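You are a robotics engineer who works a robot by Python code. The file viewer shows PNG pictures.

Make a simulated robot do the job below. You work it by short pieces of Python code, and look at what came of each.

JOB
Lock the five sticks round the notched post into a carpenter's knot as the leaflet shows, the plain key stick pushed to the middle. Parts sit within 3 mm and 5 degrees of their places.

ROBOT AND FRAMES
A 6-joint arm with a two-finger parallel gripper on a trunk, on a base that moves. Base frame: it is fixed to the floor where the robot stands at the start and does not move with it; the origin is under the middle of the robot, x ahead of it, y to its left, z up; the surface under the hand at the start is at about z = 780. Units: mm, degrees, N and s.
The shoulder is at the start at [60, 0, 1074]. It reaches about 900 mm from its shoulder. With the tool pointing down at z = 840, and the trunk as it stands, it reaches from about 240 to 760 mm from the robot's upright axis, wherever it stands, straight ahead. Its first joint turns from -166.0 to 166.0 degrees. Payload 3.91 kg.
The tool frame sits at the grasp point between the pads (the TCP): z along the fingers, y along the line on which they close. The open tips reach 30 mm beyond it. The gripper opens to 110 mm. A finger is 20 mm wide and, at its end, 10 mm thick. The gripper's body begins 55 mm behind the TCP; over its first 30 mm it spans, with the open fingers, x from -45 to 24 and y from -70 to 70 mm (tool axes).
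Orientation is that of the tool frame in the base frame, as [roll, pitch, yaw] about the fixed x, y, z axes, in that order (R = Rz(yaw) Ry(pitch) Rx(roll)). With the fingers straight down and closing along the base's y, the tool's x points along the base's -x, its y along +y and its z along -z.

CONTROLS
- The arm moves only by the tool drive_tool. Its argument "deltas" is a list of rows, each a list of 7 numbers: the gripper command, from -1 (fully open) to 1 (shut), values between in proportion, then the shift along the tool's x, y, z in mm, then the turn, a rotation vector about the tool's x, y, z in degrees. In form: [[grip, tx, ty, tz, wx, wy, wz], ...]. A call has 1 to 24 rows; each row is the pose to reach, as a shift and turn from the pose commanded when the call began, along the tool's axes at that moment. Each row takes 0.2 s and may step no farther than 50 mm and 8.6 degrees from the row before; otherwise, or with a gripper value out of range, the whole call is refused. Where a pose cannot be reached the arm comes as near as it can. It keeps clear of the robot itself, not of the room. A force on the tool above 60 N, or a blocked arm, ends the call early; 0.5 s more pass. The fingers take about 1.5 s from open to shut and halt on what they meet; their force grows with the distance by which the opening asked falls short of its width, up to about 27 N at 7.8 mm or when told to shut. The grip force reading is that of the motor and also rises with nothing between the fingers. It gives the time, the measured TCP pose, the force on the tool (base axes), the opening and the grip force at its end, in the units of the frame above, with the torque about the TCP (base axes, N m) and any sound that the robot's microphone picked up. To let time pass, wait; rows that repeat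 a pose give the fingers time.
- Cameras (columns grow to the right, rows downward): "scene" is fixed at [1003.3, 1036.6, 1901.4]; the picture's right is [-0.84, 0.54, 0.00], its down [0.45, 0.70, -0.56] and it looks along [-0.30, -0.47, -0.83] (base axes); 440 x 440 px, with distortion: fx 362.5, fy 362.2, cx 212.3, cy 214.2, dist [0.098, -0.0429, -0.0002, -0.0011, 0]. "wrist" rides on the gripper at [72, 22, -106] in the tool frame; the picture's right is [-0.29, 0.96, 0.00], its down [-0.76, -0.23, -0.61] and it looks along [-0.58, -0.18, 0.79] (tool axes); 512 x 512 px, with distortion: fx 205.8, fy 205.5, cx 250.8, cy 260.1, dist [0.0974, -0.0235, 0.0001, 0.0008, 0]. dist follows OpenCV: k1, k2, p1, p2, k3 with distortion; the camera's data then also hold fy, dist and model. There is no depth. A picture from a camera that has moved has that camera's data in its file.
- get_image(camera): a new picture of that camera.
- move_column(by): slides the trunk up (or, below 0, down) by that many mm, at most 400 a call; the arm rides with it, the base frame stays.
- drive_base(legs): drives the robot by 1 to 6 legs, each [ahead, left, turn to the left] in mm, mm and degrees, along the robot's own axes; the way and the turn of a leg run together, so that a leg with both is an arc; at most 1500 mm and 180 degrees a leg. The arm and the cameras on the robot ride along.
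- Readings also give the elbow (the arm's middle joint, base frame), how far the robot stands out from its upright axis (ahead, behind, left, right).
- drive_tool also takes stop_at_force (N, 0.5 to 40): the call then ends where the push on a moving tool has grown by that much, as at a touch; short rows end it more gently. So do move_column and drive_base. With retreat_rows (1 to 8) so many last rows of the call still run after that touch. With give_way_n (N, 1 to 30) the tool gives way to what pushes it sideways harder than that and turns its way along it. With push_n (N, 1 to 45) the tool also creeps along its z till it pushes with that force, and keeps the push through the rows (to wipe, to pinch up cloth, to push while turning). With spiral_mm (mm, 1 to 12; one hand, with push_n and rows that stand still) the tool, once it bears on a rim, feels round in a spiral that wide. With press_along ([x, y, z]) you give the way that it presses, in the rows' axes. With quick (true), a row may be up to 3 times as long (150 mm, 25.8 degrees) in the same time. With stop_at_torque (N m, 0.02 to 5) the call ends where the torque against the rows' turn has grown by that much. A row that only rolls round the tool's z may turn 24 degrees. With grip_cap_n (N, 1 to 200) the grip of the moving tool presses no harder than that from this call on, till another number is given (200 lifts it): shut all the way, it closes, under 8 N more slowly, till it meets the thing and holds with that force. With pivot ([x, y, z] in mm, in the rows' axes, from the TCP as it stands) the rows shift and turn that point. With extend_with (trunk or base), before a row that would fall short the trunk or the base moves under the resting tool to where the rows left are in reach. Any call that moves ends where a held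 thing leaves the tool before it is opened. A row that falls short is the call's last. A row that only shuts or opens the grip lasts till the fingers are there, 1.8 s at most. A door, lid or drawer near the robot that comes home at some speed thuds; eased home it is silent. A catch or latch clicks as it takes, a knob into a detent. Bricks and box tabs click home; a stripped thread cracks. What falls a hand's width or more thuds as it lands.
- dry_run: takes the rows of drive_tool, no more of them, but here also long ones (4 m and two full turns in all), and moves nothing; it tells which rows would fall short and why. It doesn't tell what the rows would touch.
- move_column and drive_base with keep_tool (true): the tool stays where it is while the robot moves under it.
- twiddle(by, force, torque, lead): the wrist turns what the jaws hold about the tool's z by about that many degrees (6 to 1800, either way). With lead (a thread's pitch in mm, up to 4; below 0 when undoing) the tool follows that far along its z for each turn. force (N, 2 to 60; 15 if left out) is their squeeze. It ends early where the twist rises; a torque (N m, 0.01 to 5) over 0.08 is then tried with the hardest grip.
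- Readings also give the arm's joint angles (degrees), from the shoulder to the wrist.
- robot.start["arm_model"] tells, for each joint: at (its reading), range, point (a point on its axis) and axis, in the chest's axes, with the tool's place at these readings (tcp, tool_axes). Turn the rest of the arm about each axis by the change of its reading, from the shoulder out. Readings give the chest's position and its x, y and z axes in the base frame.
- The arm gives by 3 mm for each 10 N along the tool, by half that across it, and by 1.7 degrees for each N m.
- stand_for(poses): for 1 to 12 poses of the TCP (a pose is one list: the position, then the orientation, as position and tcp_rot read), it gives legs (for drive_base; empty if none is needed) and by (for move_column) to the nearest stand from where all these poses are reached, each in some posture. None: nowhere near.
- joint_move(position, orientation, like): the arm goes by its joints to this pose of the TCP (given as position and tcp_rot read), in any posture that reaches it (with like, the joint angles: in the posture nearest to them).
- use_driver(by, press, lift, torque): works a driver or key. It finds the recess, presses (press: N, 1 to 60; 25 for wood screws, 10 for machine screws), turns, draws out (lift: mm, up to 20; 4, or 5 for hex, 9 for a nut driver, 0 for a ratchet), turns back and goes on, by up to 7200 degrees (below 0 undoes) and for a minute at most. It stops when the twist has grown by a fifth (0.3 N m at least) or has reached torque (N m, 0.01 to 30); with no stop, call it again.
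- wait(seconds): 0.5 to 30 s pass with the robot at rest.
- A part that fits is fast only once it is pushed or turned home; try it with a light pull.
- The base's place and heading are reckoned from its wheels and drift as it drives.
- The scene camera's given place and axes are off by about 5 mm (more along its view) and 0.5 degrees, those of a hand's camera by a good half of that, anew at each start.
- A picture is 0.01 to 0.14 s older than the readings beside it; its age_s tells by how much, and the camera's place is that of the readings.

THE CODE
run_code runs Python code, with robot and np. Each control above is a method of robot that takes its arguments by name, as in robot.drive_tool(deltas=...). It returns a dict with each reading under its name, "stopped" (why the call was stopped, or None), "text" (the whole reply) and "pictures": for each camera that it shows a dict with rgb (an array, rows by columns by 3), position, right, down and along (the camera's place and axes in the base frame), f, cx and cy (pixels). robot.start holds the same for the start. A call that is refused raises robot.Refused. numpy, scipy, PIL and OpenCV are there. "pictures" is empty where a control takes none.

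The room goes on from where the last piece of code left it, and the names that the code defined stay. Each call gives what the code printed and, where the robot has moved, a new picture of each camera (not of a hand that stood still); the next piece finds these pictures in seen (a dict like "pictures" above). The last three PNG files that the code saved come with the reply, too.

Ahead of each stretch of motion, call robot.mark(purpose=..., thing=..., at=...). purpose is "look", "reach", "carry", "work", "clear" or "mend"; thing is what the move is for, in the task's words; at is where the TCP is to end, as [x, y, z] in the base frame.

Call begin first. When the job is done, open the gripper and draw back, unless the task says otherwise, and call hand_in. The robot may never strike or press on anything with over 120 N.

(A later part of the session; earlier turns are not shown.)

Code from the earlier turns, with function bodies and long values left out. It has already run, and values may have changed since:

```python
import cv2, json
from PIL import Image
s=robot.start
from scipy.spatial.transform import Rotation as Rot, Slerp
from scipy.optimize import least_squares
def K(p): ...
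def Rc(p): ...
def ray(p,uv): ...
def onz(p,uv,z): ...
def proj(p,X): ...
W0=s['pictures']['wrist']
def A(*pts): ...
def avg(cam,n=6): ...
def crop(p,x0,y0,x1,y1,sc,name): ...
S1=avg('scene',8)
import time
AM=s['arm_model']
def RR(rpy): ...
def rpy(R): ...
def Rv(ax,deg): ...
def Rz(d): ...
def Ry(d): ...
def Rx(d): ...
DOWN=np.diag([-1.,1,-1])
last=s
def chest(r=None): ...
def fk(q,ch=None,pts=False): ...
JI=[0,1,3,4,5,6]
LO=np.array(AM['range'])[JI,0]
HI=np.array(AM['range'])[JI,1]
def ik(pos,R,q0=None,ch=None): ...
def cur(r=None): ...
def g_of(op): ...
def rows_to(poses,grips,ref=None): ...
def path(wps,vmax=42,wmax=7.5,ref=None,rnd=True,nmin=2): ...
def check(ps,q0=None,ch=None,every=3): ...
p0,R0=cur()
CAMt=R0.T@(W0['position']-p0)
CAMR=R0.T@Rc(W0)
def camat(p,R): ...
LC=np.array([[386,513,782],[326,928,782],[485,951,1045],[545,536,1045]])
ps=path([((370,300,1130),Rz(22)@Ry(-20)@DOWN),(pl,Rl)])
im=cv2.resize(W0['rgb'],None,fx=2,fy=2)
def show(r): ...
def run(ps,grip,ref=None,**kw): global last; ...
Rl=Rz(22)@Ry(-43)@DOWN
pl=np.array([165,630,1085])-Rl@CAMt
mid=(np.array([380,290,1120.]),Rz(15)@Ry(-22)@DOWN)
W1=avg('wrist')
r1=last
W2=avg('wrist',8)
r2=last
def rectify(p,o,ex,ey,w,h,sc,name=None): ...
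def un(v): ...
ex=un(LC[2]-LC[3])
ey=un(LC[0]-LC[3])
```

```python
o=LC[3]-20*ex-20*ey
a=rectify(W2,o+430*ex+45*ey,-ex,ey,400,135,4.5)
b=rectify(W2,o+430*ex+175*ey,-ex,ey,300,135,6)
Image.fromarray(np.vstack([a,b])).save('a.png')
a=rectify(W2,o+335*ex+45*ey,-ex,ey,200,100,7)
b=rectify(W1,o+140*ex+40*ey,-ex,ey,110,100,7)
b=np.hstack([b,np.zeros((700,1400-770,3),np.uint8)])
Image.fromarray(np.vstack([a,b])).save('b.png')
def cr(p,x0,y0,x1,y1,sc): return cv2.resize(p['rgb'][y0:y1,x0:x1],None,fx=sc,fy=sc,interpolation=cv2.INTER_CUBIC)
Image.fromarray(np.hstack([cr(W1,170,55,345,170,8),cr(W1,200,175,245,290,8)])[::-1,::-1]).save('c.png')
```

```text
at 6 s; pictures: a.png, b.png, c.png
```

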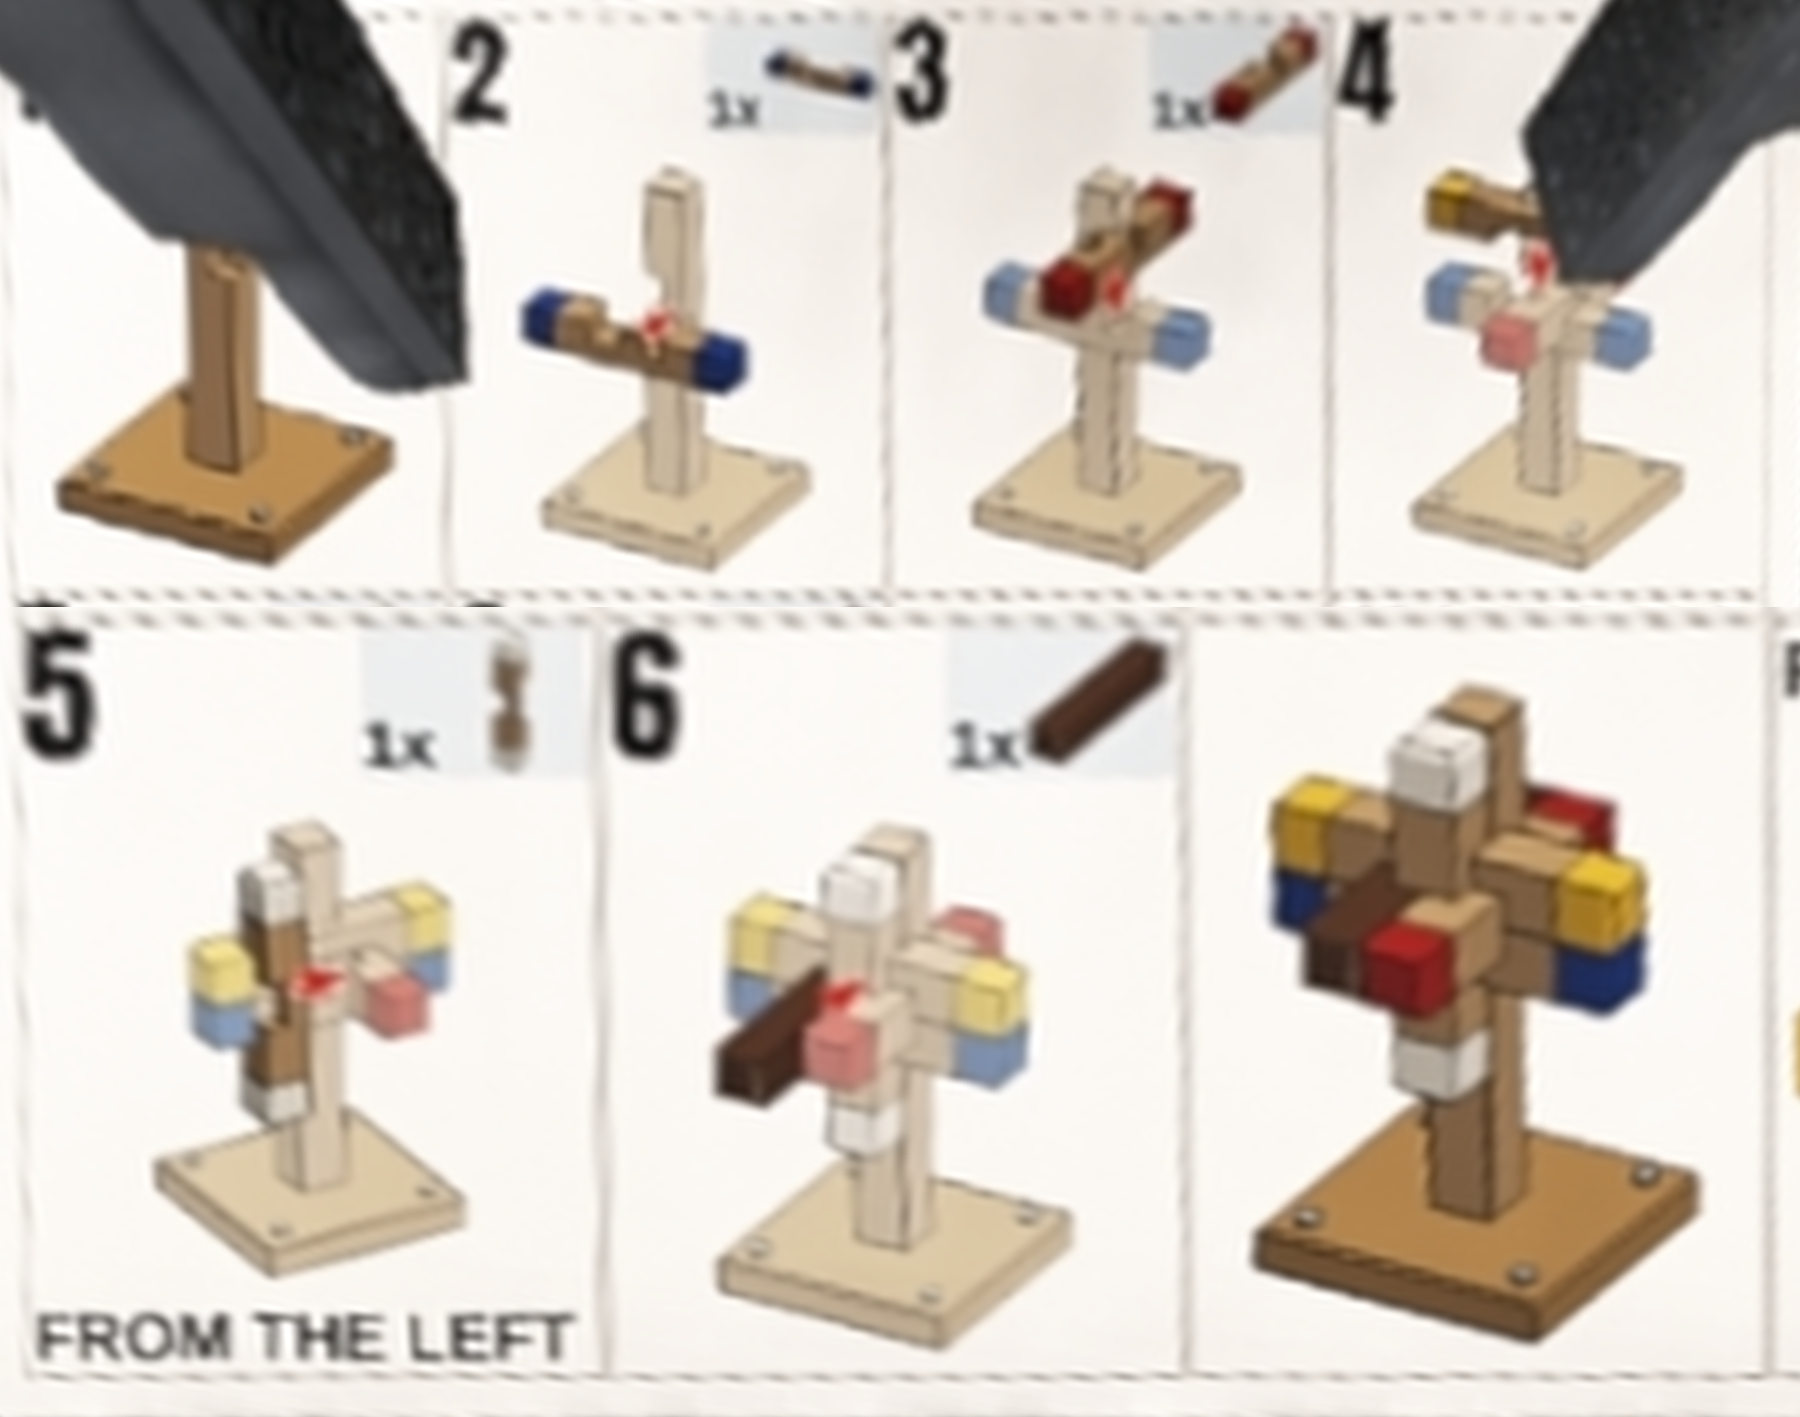

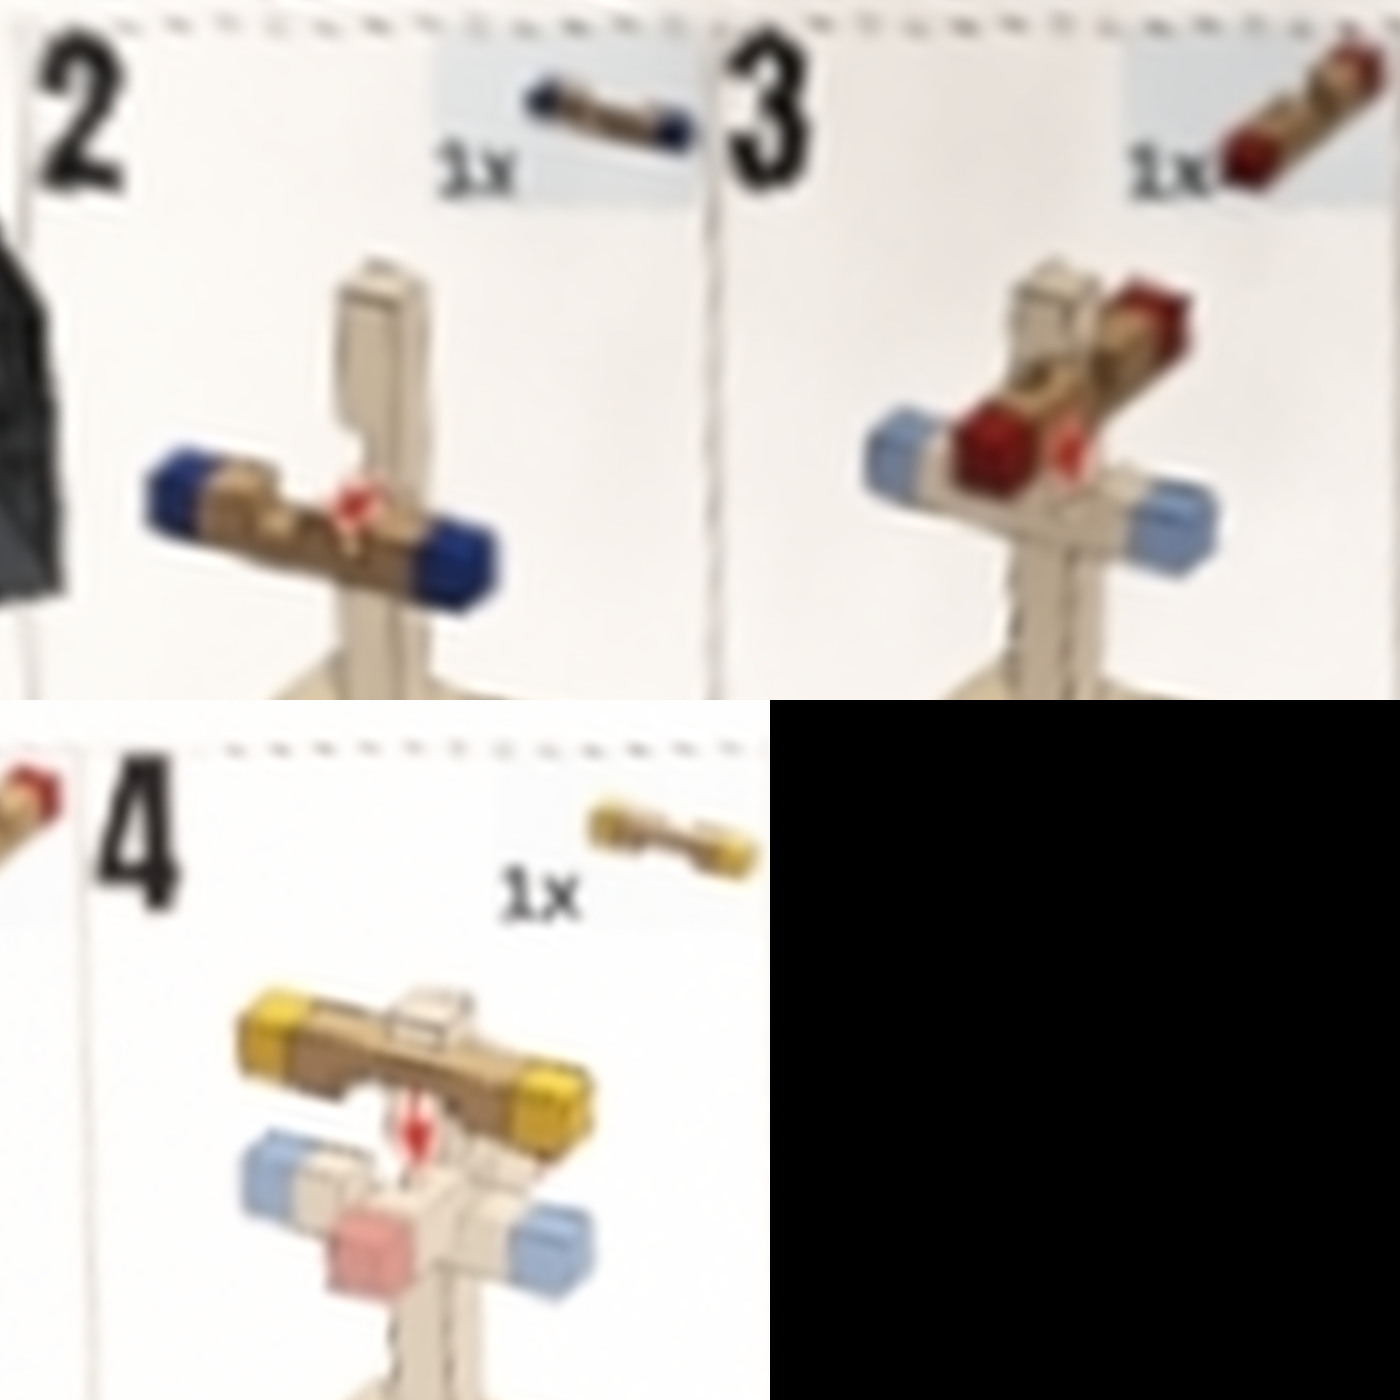

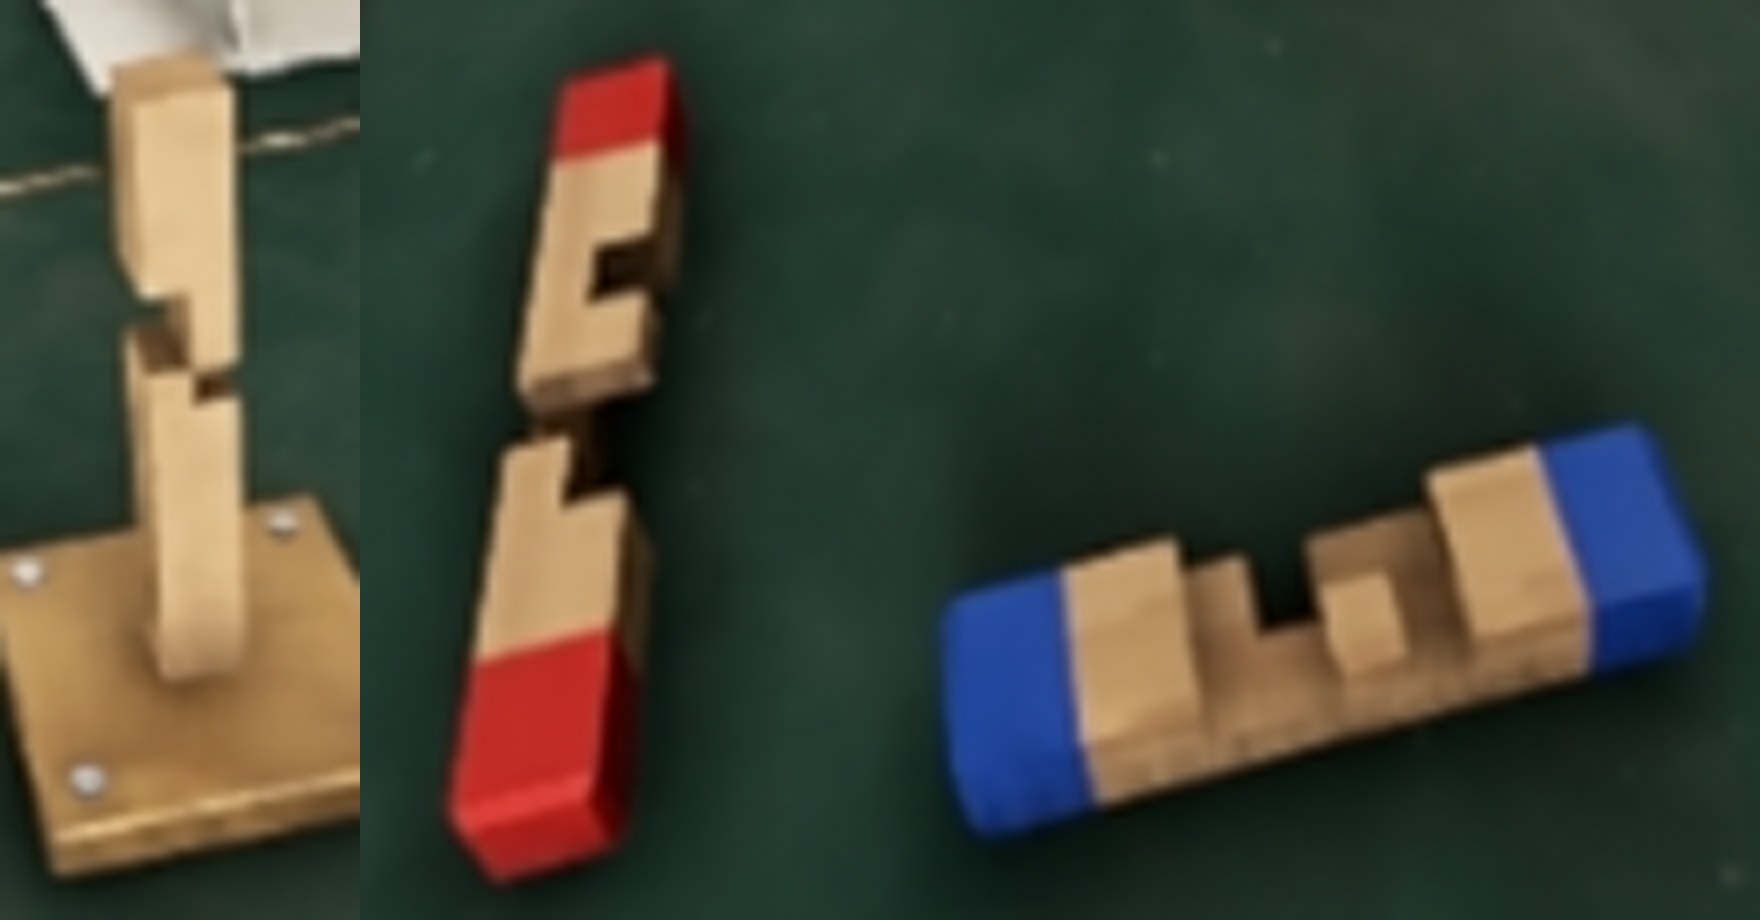

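```python
from scipy.ndimage import map_coordinates, gaussian_filter
U=12.
def build(box,cuts,c=0.4,u=None):
    u=u or U
    box=np.array(box,float)*u;cuts=[np.array(k,float)*u+[-c,c] for k in cuts]
    G=[np.unique(np.clip(np.concatenate([box[a]]+[k[a] for k in cuts]),*box[a]).round(4)) for a in range(3)]
    C=np.stack(np.meshgrid(*[(g[1:]+g[:-1])/2 for g in G],indexing='ij'),-1)
    occ=np.ones(C.shape[:3],bool)
    for k in cuts: occ&=~np.all((C>k[:,0])&(C<k[:,1]),-1)
    boxes=np.array([[[G[a][i[a]],G[a][i[a]+1]] for a in range(3)] for i in np.argwhere(occ)])
    O=np.pad(occ,1);E=[]
    for a in range(3):
        b,d=[k for k in range(3) if k!=a];Q=np.transpose(O,(a,b,d))
        for j in range(len(G[b])):
            for k in range(len(G[d])):
                st=None
                for i in range(len(G[a])):
                    q=Q[i+1,j:j+2,k:k+2];n=q.sum();e=n in(1,3) or (n==2 and q[0,0]==q[1,1])
                    if e and st is None: st=i
                    if not e and st is not None:
                        p=np.zeros((2,3));p[:,b]=G[b][j];p[:,d]=G[d][k];p[:,a]=G[a][st],G[a][i];E.append(p);st=None
    return dict(boxes=boxes,edges=np.array(E))
# each part about its own centre, axes as in the finished knot (X away, Y left, Z up)
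HOME=dict(blue=(0,0,-1),red=(0,-1,0),yellow=(0,0,1),white=(-1,0,0),key=(0,1,0),post=(0,0,0))
DEF=dict(
 post=([(0,2),(-1,1),(-11.5,6)],[[(0,2),(0,1),(-1,1)],[(0,1),(-1,0),(-2,-1)]]),
 blue=([(-1,1),(-6,6),(-2,0)],[[(-1,1),(0,2),(-1,0)],[(-1,1),(-2,-1),(-1,0)],[(0,1),(-2,2),(-1,0)],[(0,1),(0,1),(-2,0)]]),
 red=([(-6,6),(-2,0),(-1,1)],[[(0,2),(-1,0),(-1,1)],[(-2,-1),(-1,0),(-1,1)],[(0,1),(-2,0),(0,1)],[(-2,2),(-1,0),(-1,0)]]),
 yellow=([(-1,1),(-6,6),(0,2)],[[(0,1),(-1,1),(0,2)],[(-1,1),(-1,2),(0,1)],[(-1,0),(-2,2),(0,1)]]),
 white=([(-2,0),(-1,1),(-6,6)],[[(-1,0),(-1,1),(-2,2)],[(-2,0),(0,1),(-1,1)]]),
 key=([(-6,6),(0,2),(-1,1)],[]))
def mk(c=0.4):
    M={}
    for n,(b,k) in DEF.items():
        h=np.array(HOME[n])[:,None];M[n]=build(np.array(b)-h,[np.array(x)-h for x in k],c)
    M['plate']=build([(-5,5),(-5,5),(-1,0)],[])
    return M
M=mk()
def samples(m,step=2.5,marg=1.5):
    P=[];D=[];I=[]
    for i,(a,b) in enumerate(m['edges']):
        L=np.linalg.norm(b-a)
        if L<2*marg+.5: continue
        for t in np.linspace(marg,L-marg,max(2,int(L/step))): P.append(a+(b-a)*t/L);D.append((b-a)/L);I.append(i)
    return np.array(P),np.array(D),np.array(I)
def visible(X,cam,objs):
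    v=np.ones(len(X),bool)
    for n,(p,R) in objs.items():
        o=(X-p)@R;c=(np.array(cam['position'])-p)@R;d=c-o;Ld=np.linalg.norm(d,axis=1);d=d/Ld[:,None]+1e-12
        B=M[n]['boxes']
        t1=(B[None,:,:,0]-o[:,None])/d[:,None];t2=(B[None,:,:,1]-o[:,None])/d[:,None]
        tn=np.maximum(np.minimum(t1,t2).max(2),0);tf=np.minimum(np.maximum(t1,t2).min(2),Ld[:,None])
        v&=np.clip(tf-tn,0,None).sum(1)<0.6
    v&=((X-cam['position'])@cam['along'])>0.45*np.linalg.norm(X-cam['position'],axis=1)
    return v
COL=dict(post=(0,255,255),plate=(0,255,255),blue=(255,255,0),red=(0,255,0),yellow=(255,0,255),white=(255,0,0),key=(255,255,255))
def overlay(cam,objs,box=None,sc=6,names=None,pad=12,both=False,flip=False):
    uv={}
    for n,(p,R) in objs.items():
        if names and n not in names: continue
        P,_,_=samples(M[n],0.9,0.01);X=P@R.T+p;uv[n]=proj(cam,X[visible(X,cam,objs)])
    H=cam['rgb'].shape[0]
    if box is None:
        a=np.vstack(list(uv.values()));box=np.clip(np.r_[a.min(0)-pad,a.max(0)+pad],0,H).astype(int)
    im=cr(cam,*box,sc);raw=im.copy()
    for n,a in uv.items():
        for x,y in (a-box[:2]+.5)*sc-.5: cv2.circle(im,(int(round(x)),int(round(y))),1,COL.get(n,(255,128,0)),-1)
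    if flip: im=im[::-1,::-1];raw=raw[::-1,::-1]
    if both: im=np.hstack([raw,im]) if im.shape[0]>im.shape[1]*.8 else np.vstack([raw,im])
    return im
def save(ims,name):
    if not isinstance(ims,list): ims=[ims]
    h=max(i.shape[0] for i in ims)
    Image.fromarray(np.hstack([np.pad(i,((0,h-i.shape[0]),(0,4),(0,0))) for i in ims])).save(name)
V=lambda *a: np.array(a,float)
OB=dict(post=(V(635,236,928),Rz(8)),plate=(V(647,238,792),Rz(8)),blue=(V(416,280,792),Rz(8.5)),red=(V(461,434,792),Rz(187.6)),
 yellow=(V(835,606.5,792),Rz(7.6)@Ry(180)),white=(V(739.4,731.5,792),Rz(-16.5)@np.array([[0,1,0],[0,0,1],[1,0,0.]]).T),key=(V(714,947.5,792),Rz(8.4)))
save(overlay(S1,OB,names=['yellow','white'],sc=12,pad=5,both=True),'a.png')
save(overlay(W1,OB,names=['post','plate','blue','red'],sc=5,flip=True),'b.png')
for W,r in ((W0,s),(W1,r1),(W2,r2)):
    p,R=cur(r);print(R.T@(W['position']-p),np.degrees(Rot.from_matrix(R.T@Rc(W)@CAMR.T).as_rotvec()),fk(r['joint angles'],chest(r))[0]-p)
print('platform',onz(S1,np.array([(335,380),(530,555),(770,430)])/5+[170,0],905))
print(proj(S1,W0['position']),proj(S1,W2['position']))
S2=avg('scene');crop(S2,300,80,420,210,8,'c.png')
```

```text
[  71.94   22.67 -107.8 ] [-0. -0.  0.] [-0.98 -0.59  0.15]
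[  71.99   23.2  -106.07] [-0.03 -0.03  0.14] [ 0.64  0.52 -0.2 ]
[  71.57   22.15 -106.14] [ 0.05 -0.04  0.24] [-0.09  0.07 -0.35]
platform [[ 151.18  -89.55  905.  ]
 [ 147.71  182.88  905.  ]
 [-118.24  171.07  905.  ]]
[[221.89   4.25]] [[372.42 148.03]]
at 6 s; pictures: a.png, b.png, c.png
```

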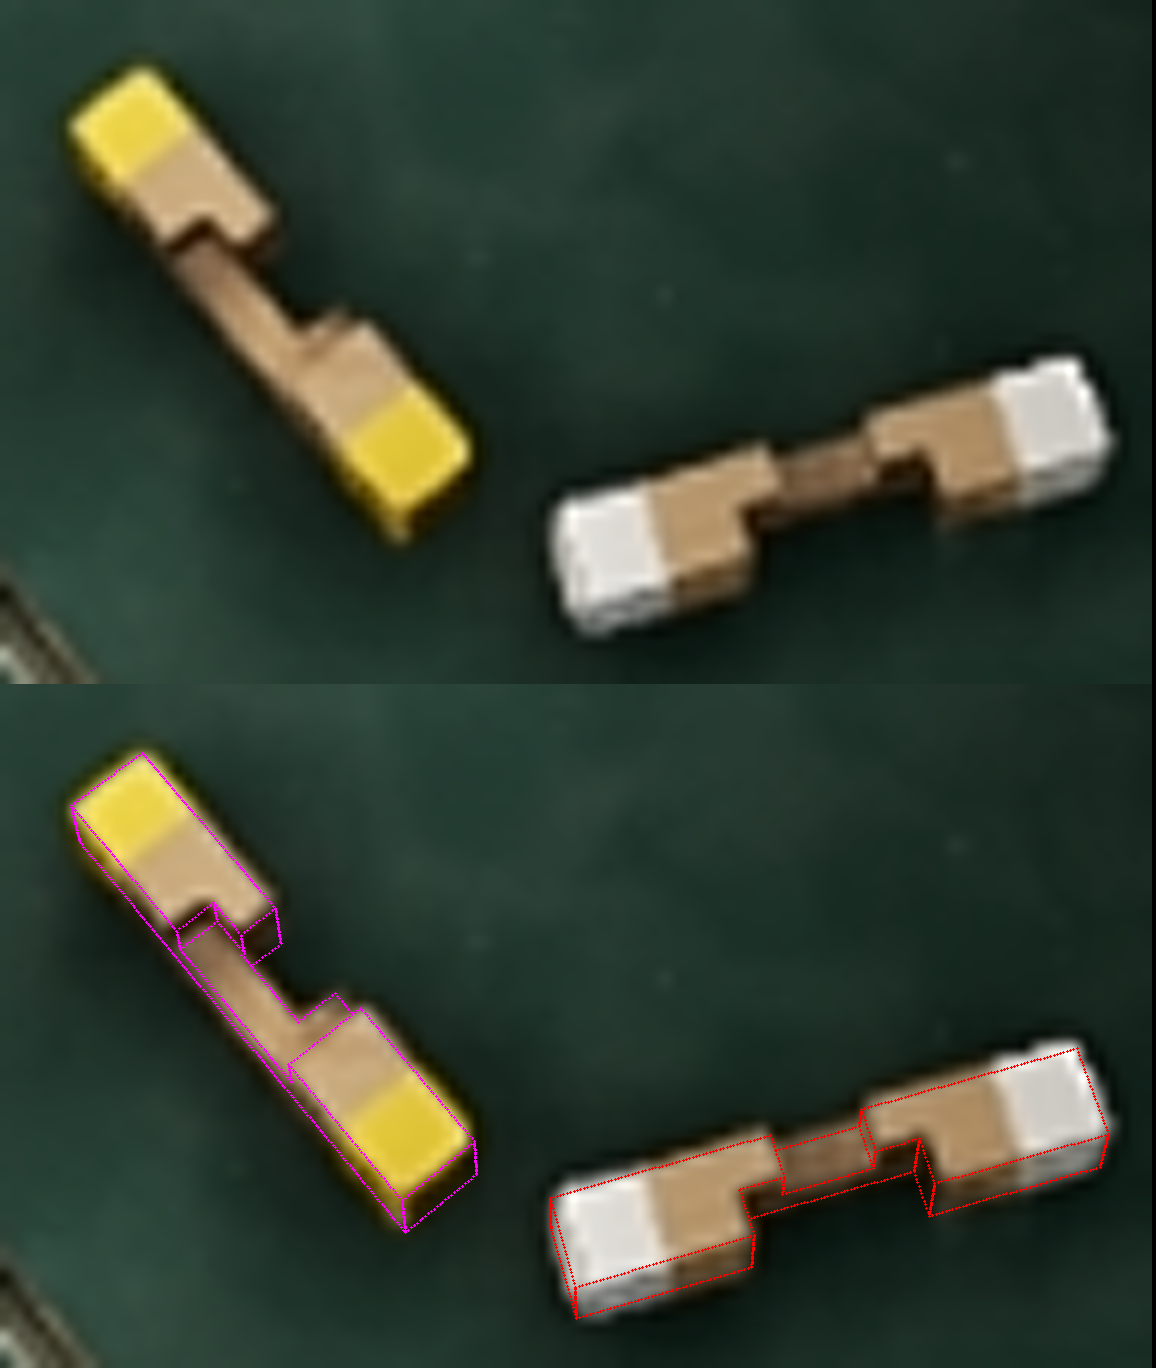

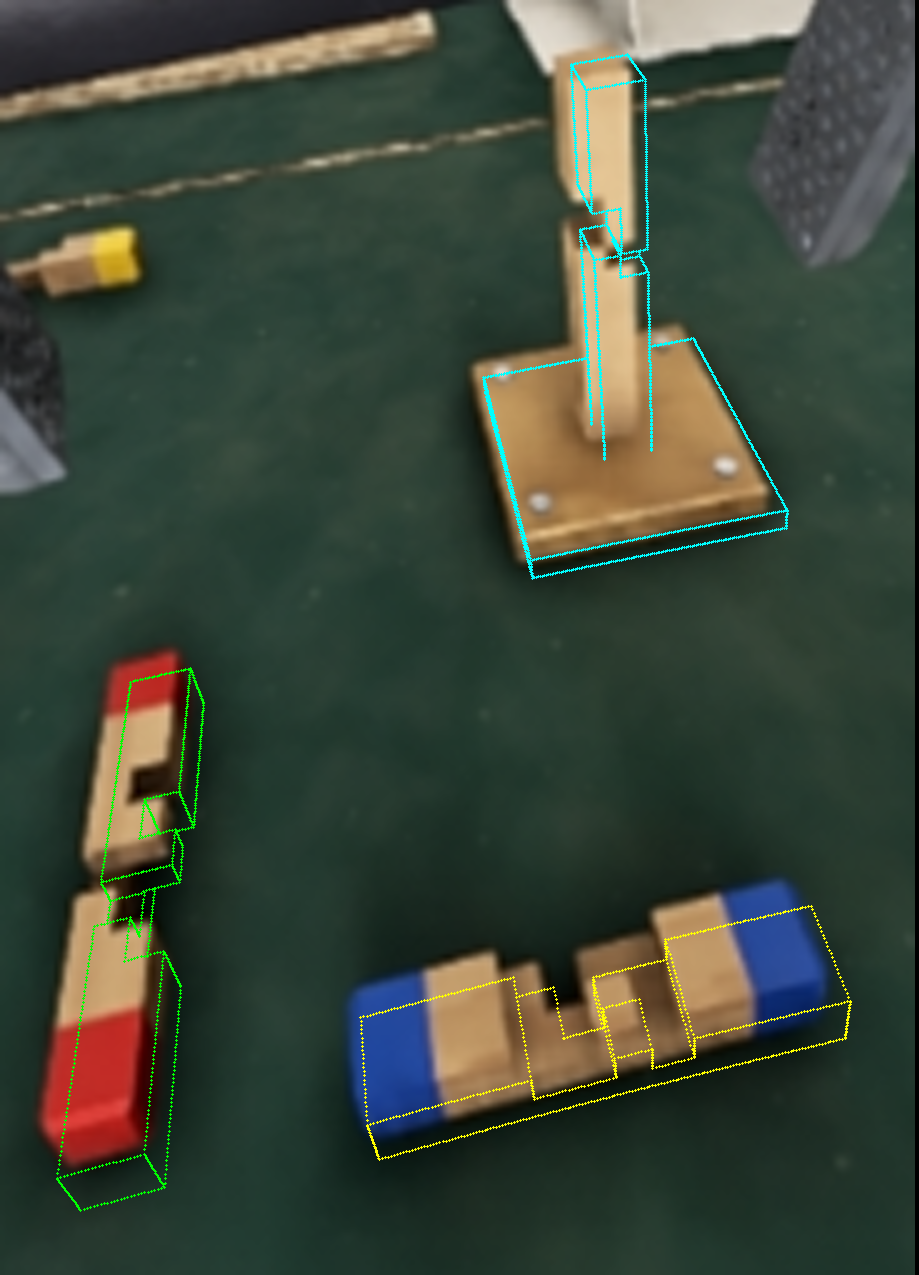

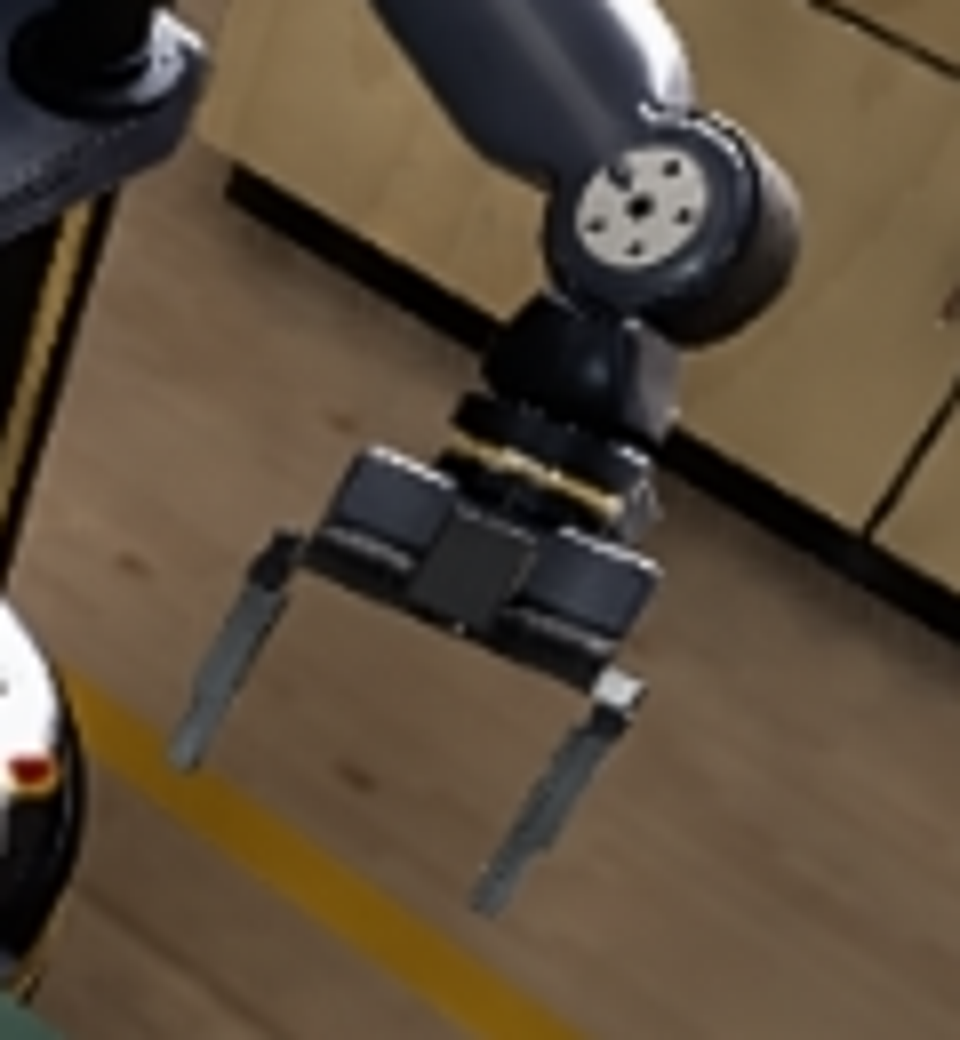

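```python
AX=dict(blue=1,yellow=1,red=0,white=2)
def addpaint(M,at=48.):
    for n,a in AX.items():
        b,d=[k for k in range(3) if k!=a];E=[]
        for sg in(-1,1):
            cs=[(-1,-1),(-1,1),(1,1),(1,-1)]
            for i in range(4):
                p=np.zeros((2,3));p[:,a]=sg*at
                p[0,[b,d]]=np.array(cs[i])*U;p[1,[b,d]]=np.array(cs[(i+1)%4])*U;E.append(p)
        M[n]['edges']=np.concatenate([M[n]['edges'],E])
    return M
M=addpaint(mk(0.5))
CAMt=V(72,22.3,-106.2);CAMR=Rot.from_matrix([cur(r)[1].T@Rc(W) for W,r in ((W0,s),(W1,r1),(W2,r2))]).mean().as_matrix()
def setcam(c,p,R):
    c=dict(c);c['position']=p;c['right'],c['down'],c['along']=R.T;return c
def rv(w): return Rot.from_rotvec(np.radians(w)).as_matrix()
def toolof(c):
    R=Rc(c)@CAMR.T;R=Rot.from_matrix(R).as_matrix();return c['position']-R@CAMt,R
def fused(W,r):
    a=toolof(W);b=cur(r);c=fk(r['joint angles'],chest(r))
    return (a[0]+b[0]+c[0])/3,Rot.from_matrix([a[1],b[1],c[1]]).mean().as_matrix()
HE=np.zeros(6)
def wcam(W,tool=None,he=None):
    he=HE if he is None else he;p,R=tool or W['tool']
    c=setcam(W,p+R@(CAMt+he[:3]),R@rv(he[3:])@CAMR);c['tool']=(p,R);return c
def tag(W,r): W['tool']=fused(W,r);W['op']=r['opening'];W['r']={k:v for k,v in r.items() if k!='pictures'};return W
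for W,r in ((W0,s),(W1,r1),(W2,r2)): tag(W,r)
def shot(n=6): return tag(avg('wrist',n),last)
def handmodel(op,m=2.5):
    h=op/2
    return dict(boxes=np.array([[[-10-m,10+m],[h-m*.6,h+15+m],[-60,30+m]],[[-10-m,10+m],[-h-15-m,-h+m*.6],[-60,30+m]],[[-45,25],[-80,80],[-100,-54]]]),edges=np.zeros((0,2,3)))
from scipy.spatial import cKDTree
def corr(cam,objs,names,rad,step=2.5,sep=2.2,thr=7):
    occ=dict(objs)
    if 'tool' in cam: M['hand']=handmodel(cam['op']);occ['hand']=cam['tool']
    img=cam['rgb'].astype(float);H=img.shape[0];out={};allp=[];alld=[]
    for n,(p,R) in objs.items():
        if n not in names and np.min([np.linalg.norm(p-objs[k][0]) for k in names])>160: continue
        P,D,I=samples(M[n],1.2,0.3);X=P@R.T+p;v=visible(X,cam,occ);X=X[v]
        if len(X)==0: continue
        a=proj(cam,X);t=proj(cam,X+.2*D[v]@R.T)-a;allp.append(a);alld.append(t/np.linalg.norm(t,axis=1)[:,None])
    allp=np.vstack(allp);alld=np.vstack(alld);tree=cKDTree(allp)
    for n in names:
        p,R=objs[n];P,D,I=samples(M[n],step);X=P@R.T+p;v=visible(X,cam,occ);a=proj(cam,X)
        v&=np.all((a>4)&(a<H-5),1);P,D,X,a,I=P[v],D[v],X[v],a[v],I[v]
        if len(P)==0: continue
        t=proj(cam,X+.2*D@R.T)-a;ln=np.linalg.norm(t,axis=1);t/=ln[:,None];nn=np.c_[-t[:,1],t[:,0]]
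        ss=np.arange(-rad-1,rad+1.01,.25)
        Q=a[:,None,None]+ss[None,:,None,None]*nn[:,None,None]+np.array([-1,0,1.])[None,None,:,None]*t[:,None,None]
        pr=np.stack([map_coordinates(img[...,k],[Q[...,1],Q[...,0]],order=3,mode='nearest').mean(2) for k in range(3)],-1)
        dg=pr[:,4:]-pr[:,:-4];g=np.linalg.norm(dg,axis=2);sg=ss[2:-2];rec=[]
        for i in range(len(P)):
            j=tree.query_ball_point(a[i],sep+.5);off=np.abs((allp[j]-a[i])@nn[i])
            if np.any((off>.45)&(off<sep)&(np.abs(alld[j]@t[i])>.8)): continue
            pk=np.where((g[i,1:-1]>=g[i,:-2])&(g[i,1:-1]>g[i,2:])&(g[i,1:-1]>thr))[0]+1
            if len(pk)==0: continue
            k=pk[np.argmax(np.sqrt(g[i,pk])*np.exp(-.5*(sg[pk]/rad)**2))]
            d=sg[k]+.25*.5*(g[i,k-1]-g[i,k+1])/(g[i,k-1]-2*g[i,k]+g[i,k+1])
            w=min(1,g[i,k]/35)*min(1,np.sqrt(ln[i]*5*step/2.5))
            rec.append(np.r_[P[i],a[i]+d*nn[i],nn[i],w,np.tanh(dg[i,k].mean()/25),I[i]])
        if rec: out[n]=np.array(rec)
    return out
def fit(fn,x0,sig,rads=(4,2.5,1.5,1.2),xp=None,bias=(0.,0.2),spx=0.6,quiet=False):
    "fn(x)-> list of (cam,objs,names)"
    x=np.r_[x0,bias[0]];xp=np.r_[x0 if xp is None else xp,bias[0]];sig=np.r_[sig,bias[1]]
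    for rad in rads:
        C=[corr(c,o,n,rad) for c,o,n in fn(x[:-1])];k=max(.4,rad/3.5)
        def res(x,raw=False):
            o=[]
            for (c,ob,_),cc in zip(fn(x[:-1]),C):
                for n,a in cc.items():
                    p,R=ob[n];e=((proj(c,a[:,:3]@R.T+p)-a[:,3:5])*a[:,5:7]).sum(1)-x[-1]*a[:,8]
                    o.append(e if raw else a[:,7]*np.sign(e)*k*np.sqrt(np.log1p((e/k)**2))/spx)
            return np.concatenate(o) if raw else np.concatenate(o+[(x-xp)/sig])
        o=least_squares(res,x,x_scale=np.minimum(sig,1),diff_step=None,max_nfev=25);x=o.x
    e=res(x,True);sd=np.sqrt(np.diag(np.linalg.inv(o.jac.T@o.jac)))
    global LASTC;LASTC=C
    if not quiet: print('n',len(e),'med|e| %.3f'%np.median(np.abs(e)),'bias %.2f'%x[-1],'cost/n %.4f'%(o.cost/len(e)))
    return x[:-1],sd[:-1]
def postobjs(p,yaw,zt): return dict(post=(V(*p),Rz(yaw)),plate=(V(p[0],p[1],zt+12)+Rz(yaw)@V(12,0,0),Rz(yaw)))
def f1(x):
    o=postobjs(x[:3],x[3],x[4]);o['blue']=(V(x[5],x[6],x[4]+12),Rz(x[7]));o['red']=(V(x[8],x[9],x[4]+12),Rz(x[10]))
    he=x[11:17];L=[]
    for i,W in enumerate((W0,W1,W2)):
        d=x[17+6*i:23+6*i];p,R=W['tool']
        L.append((wcam(W,(p+d[:3],rv(d[3:])@R),he),o,[['blue','plate','post'],list(o),['red']][i]))
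    d=x[35:41];L.append((setcam(S1,S1['position']+d[:3],rv(d[3:])@Rc(S1)),o,list(o)))
    return L
x0=np.r_[642,242,928,8,780,423,285,8.5,468,439,187.6,np.zeros(24),5,4,0,0,0,0];xp=x0.copy();xp[35:]=0
sg=np.r_[20,20,20,5,5,20,20,5,20,20,5,[2.5]*3,[.3]*3,([.4]*3+[.07]*3)*3,[6]*3,[.5]*3]
t0=time.time();x,sd=fit(f1,x0,sg,xp=xp,rads=(4,3,2,1.5,1.2));print(x,sd,time.time()-t0);X1=x
L=f1(x)
save([overlay(L[1][0],L[1][1],sc=5,flip=True),overlay(L[3][0],L[3][1],sc=7)],'a.png')
save([overlay(L[0][0],L[0][1],names=['blue'],sc=7,flip=True),overlay(L[2][0],L[2][1],names=['red'],sc=7,flip=True)],'b.png')
```

```text
n 2291 med|e| 0.272 bias 0.44 cost/n 0.0636
[641.28 240.36 929.38   8.31 781.85 418.13 282.85   8.89 467.35 440.7  187.88   2.41   0.77  -2.2    0.05   0.02   0.14   0.13   0.07   0.03   0.01
  -0.02  -0.05  -0.14  -0.01  -0.06  -0.02   0.02   0.02  -0.01  -0.08  -0.    -0.02  -0.01   0.     6.91   6.57   4.06  -0.02  -0.1   -0.11] [1.8  2.62 2.08 0.31 2.14 1.69 2.37 0.19 1.75 2.39 0.19 1.74 2.19 1.75 0.11 0.11 0.13 0.38 0.39 0.39 0.07 0.06 0.06 0.35 0.36 0.38 0.06 0.06 0.06
 0.39 0.38 0.39 0.07 0.07 0.07 4.12 4.53 3.92 0.19 0.16 0.19] 5.08985447883606
at 6 s; pictures: a.png, b.png
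```

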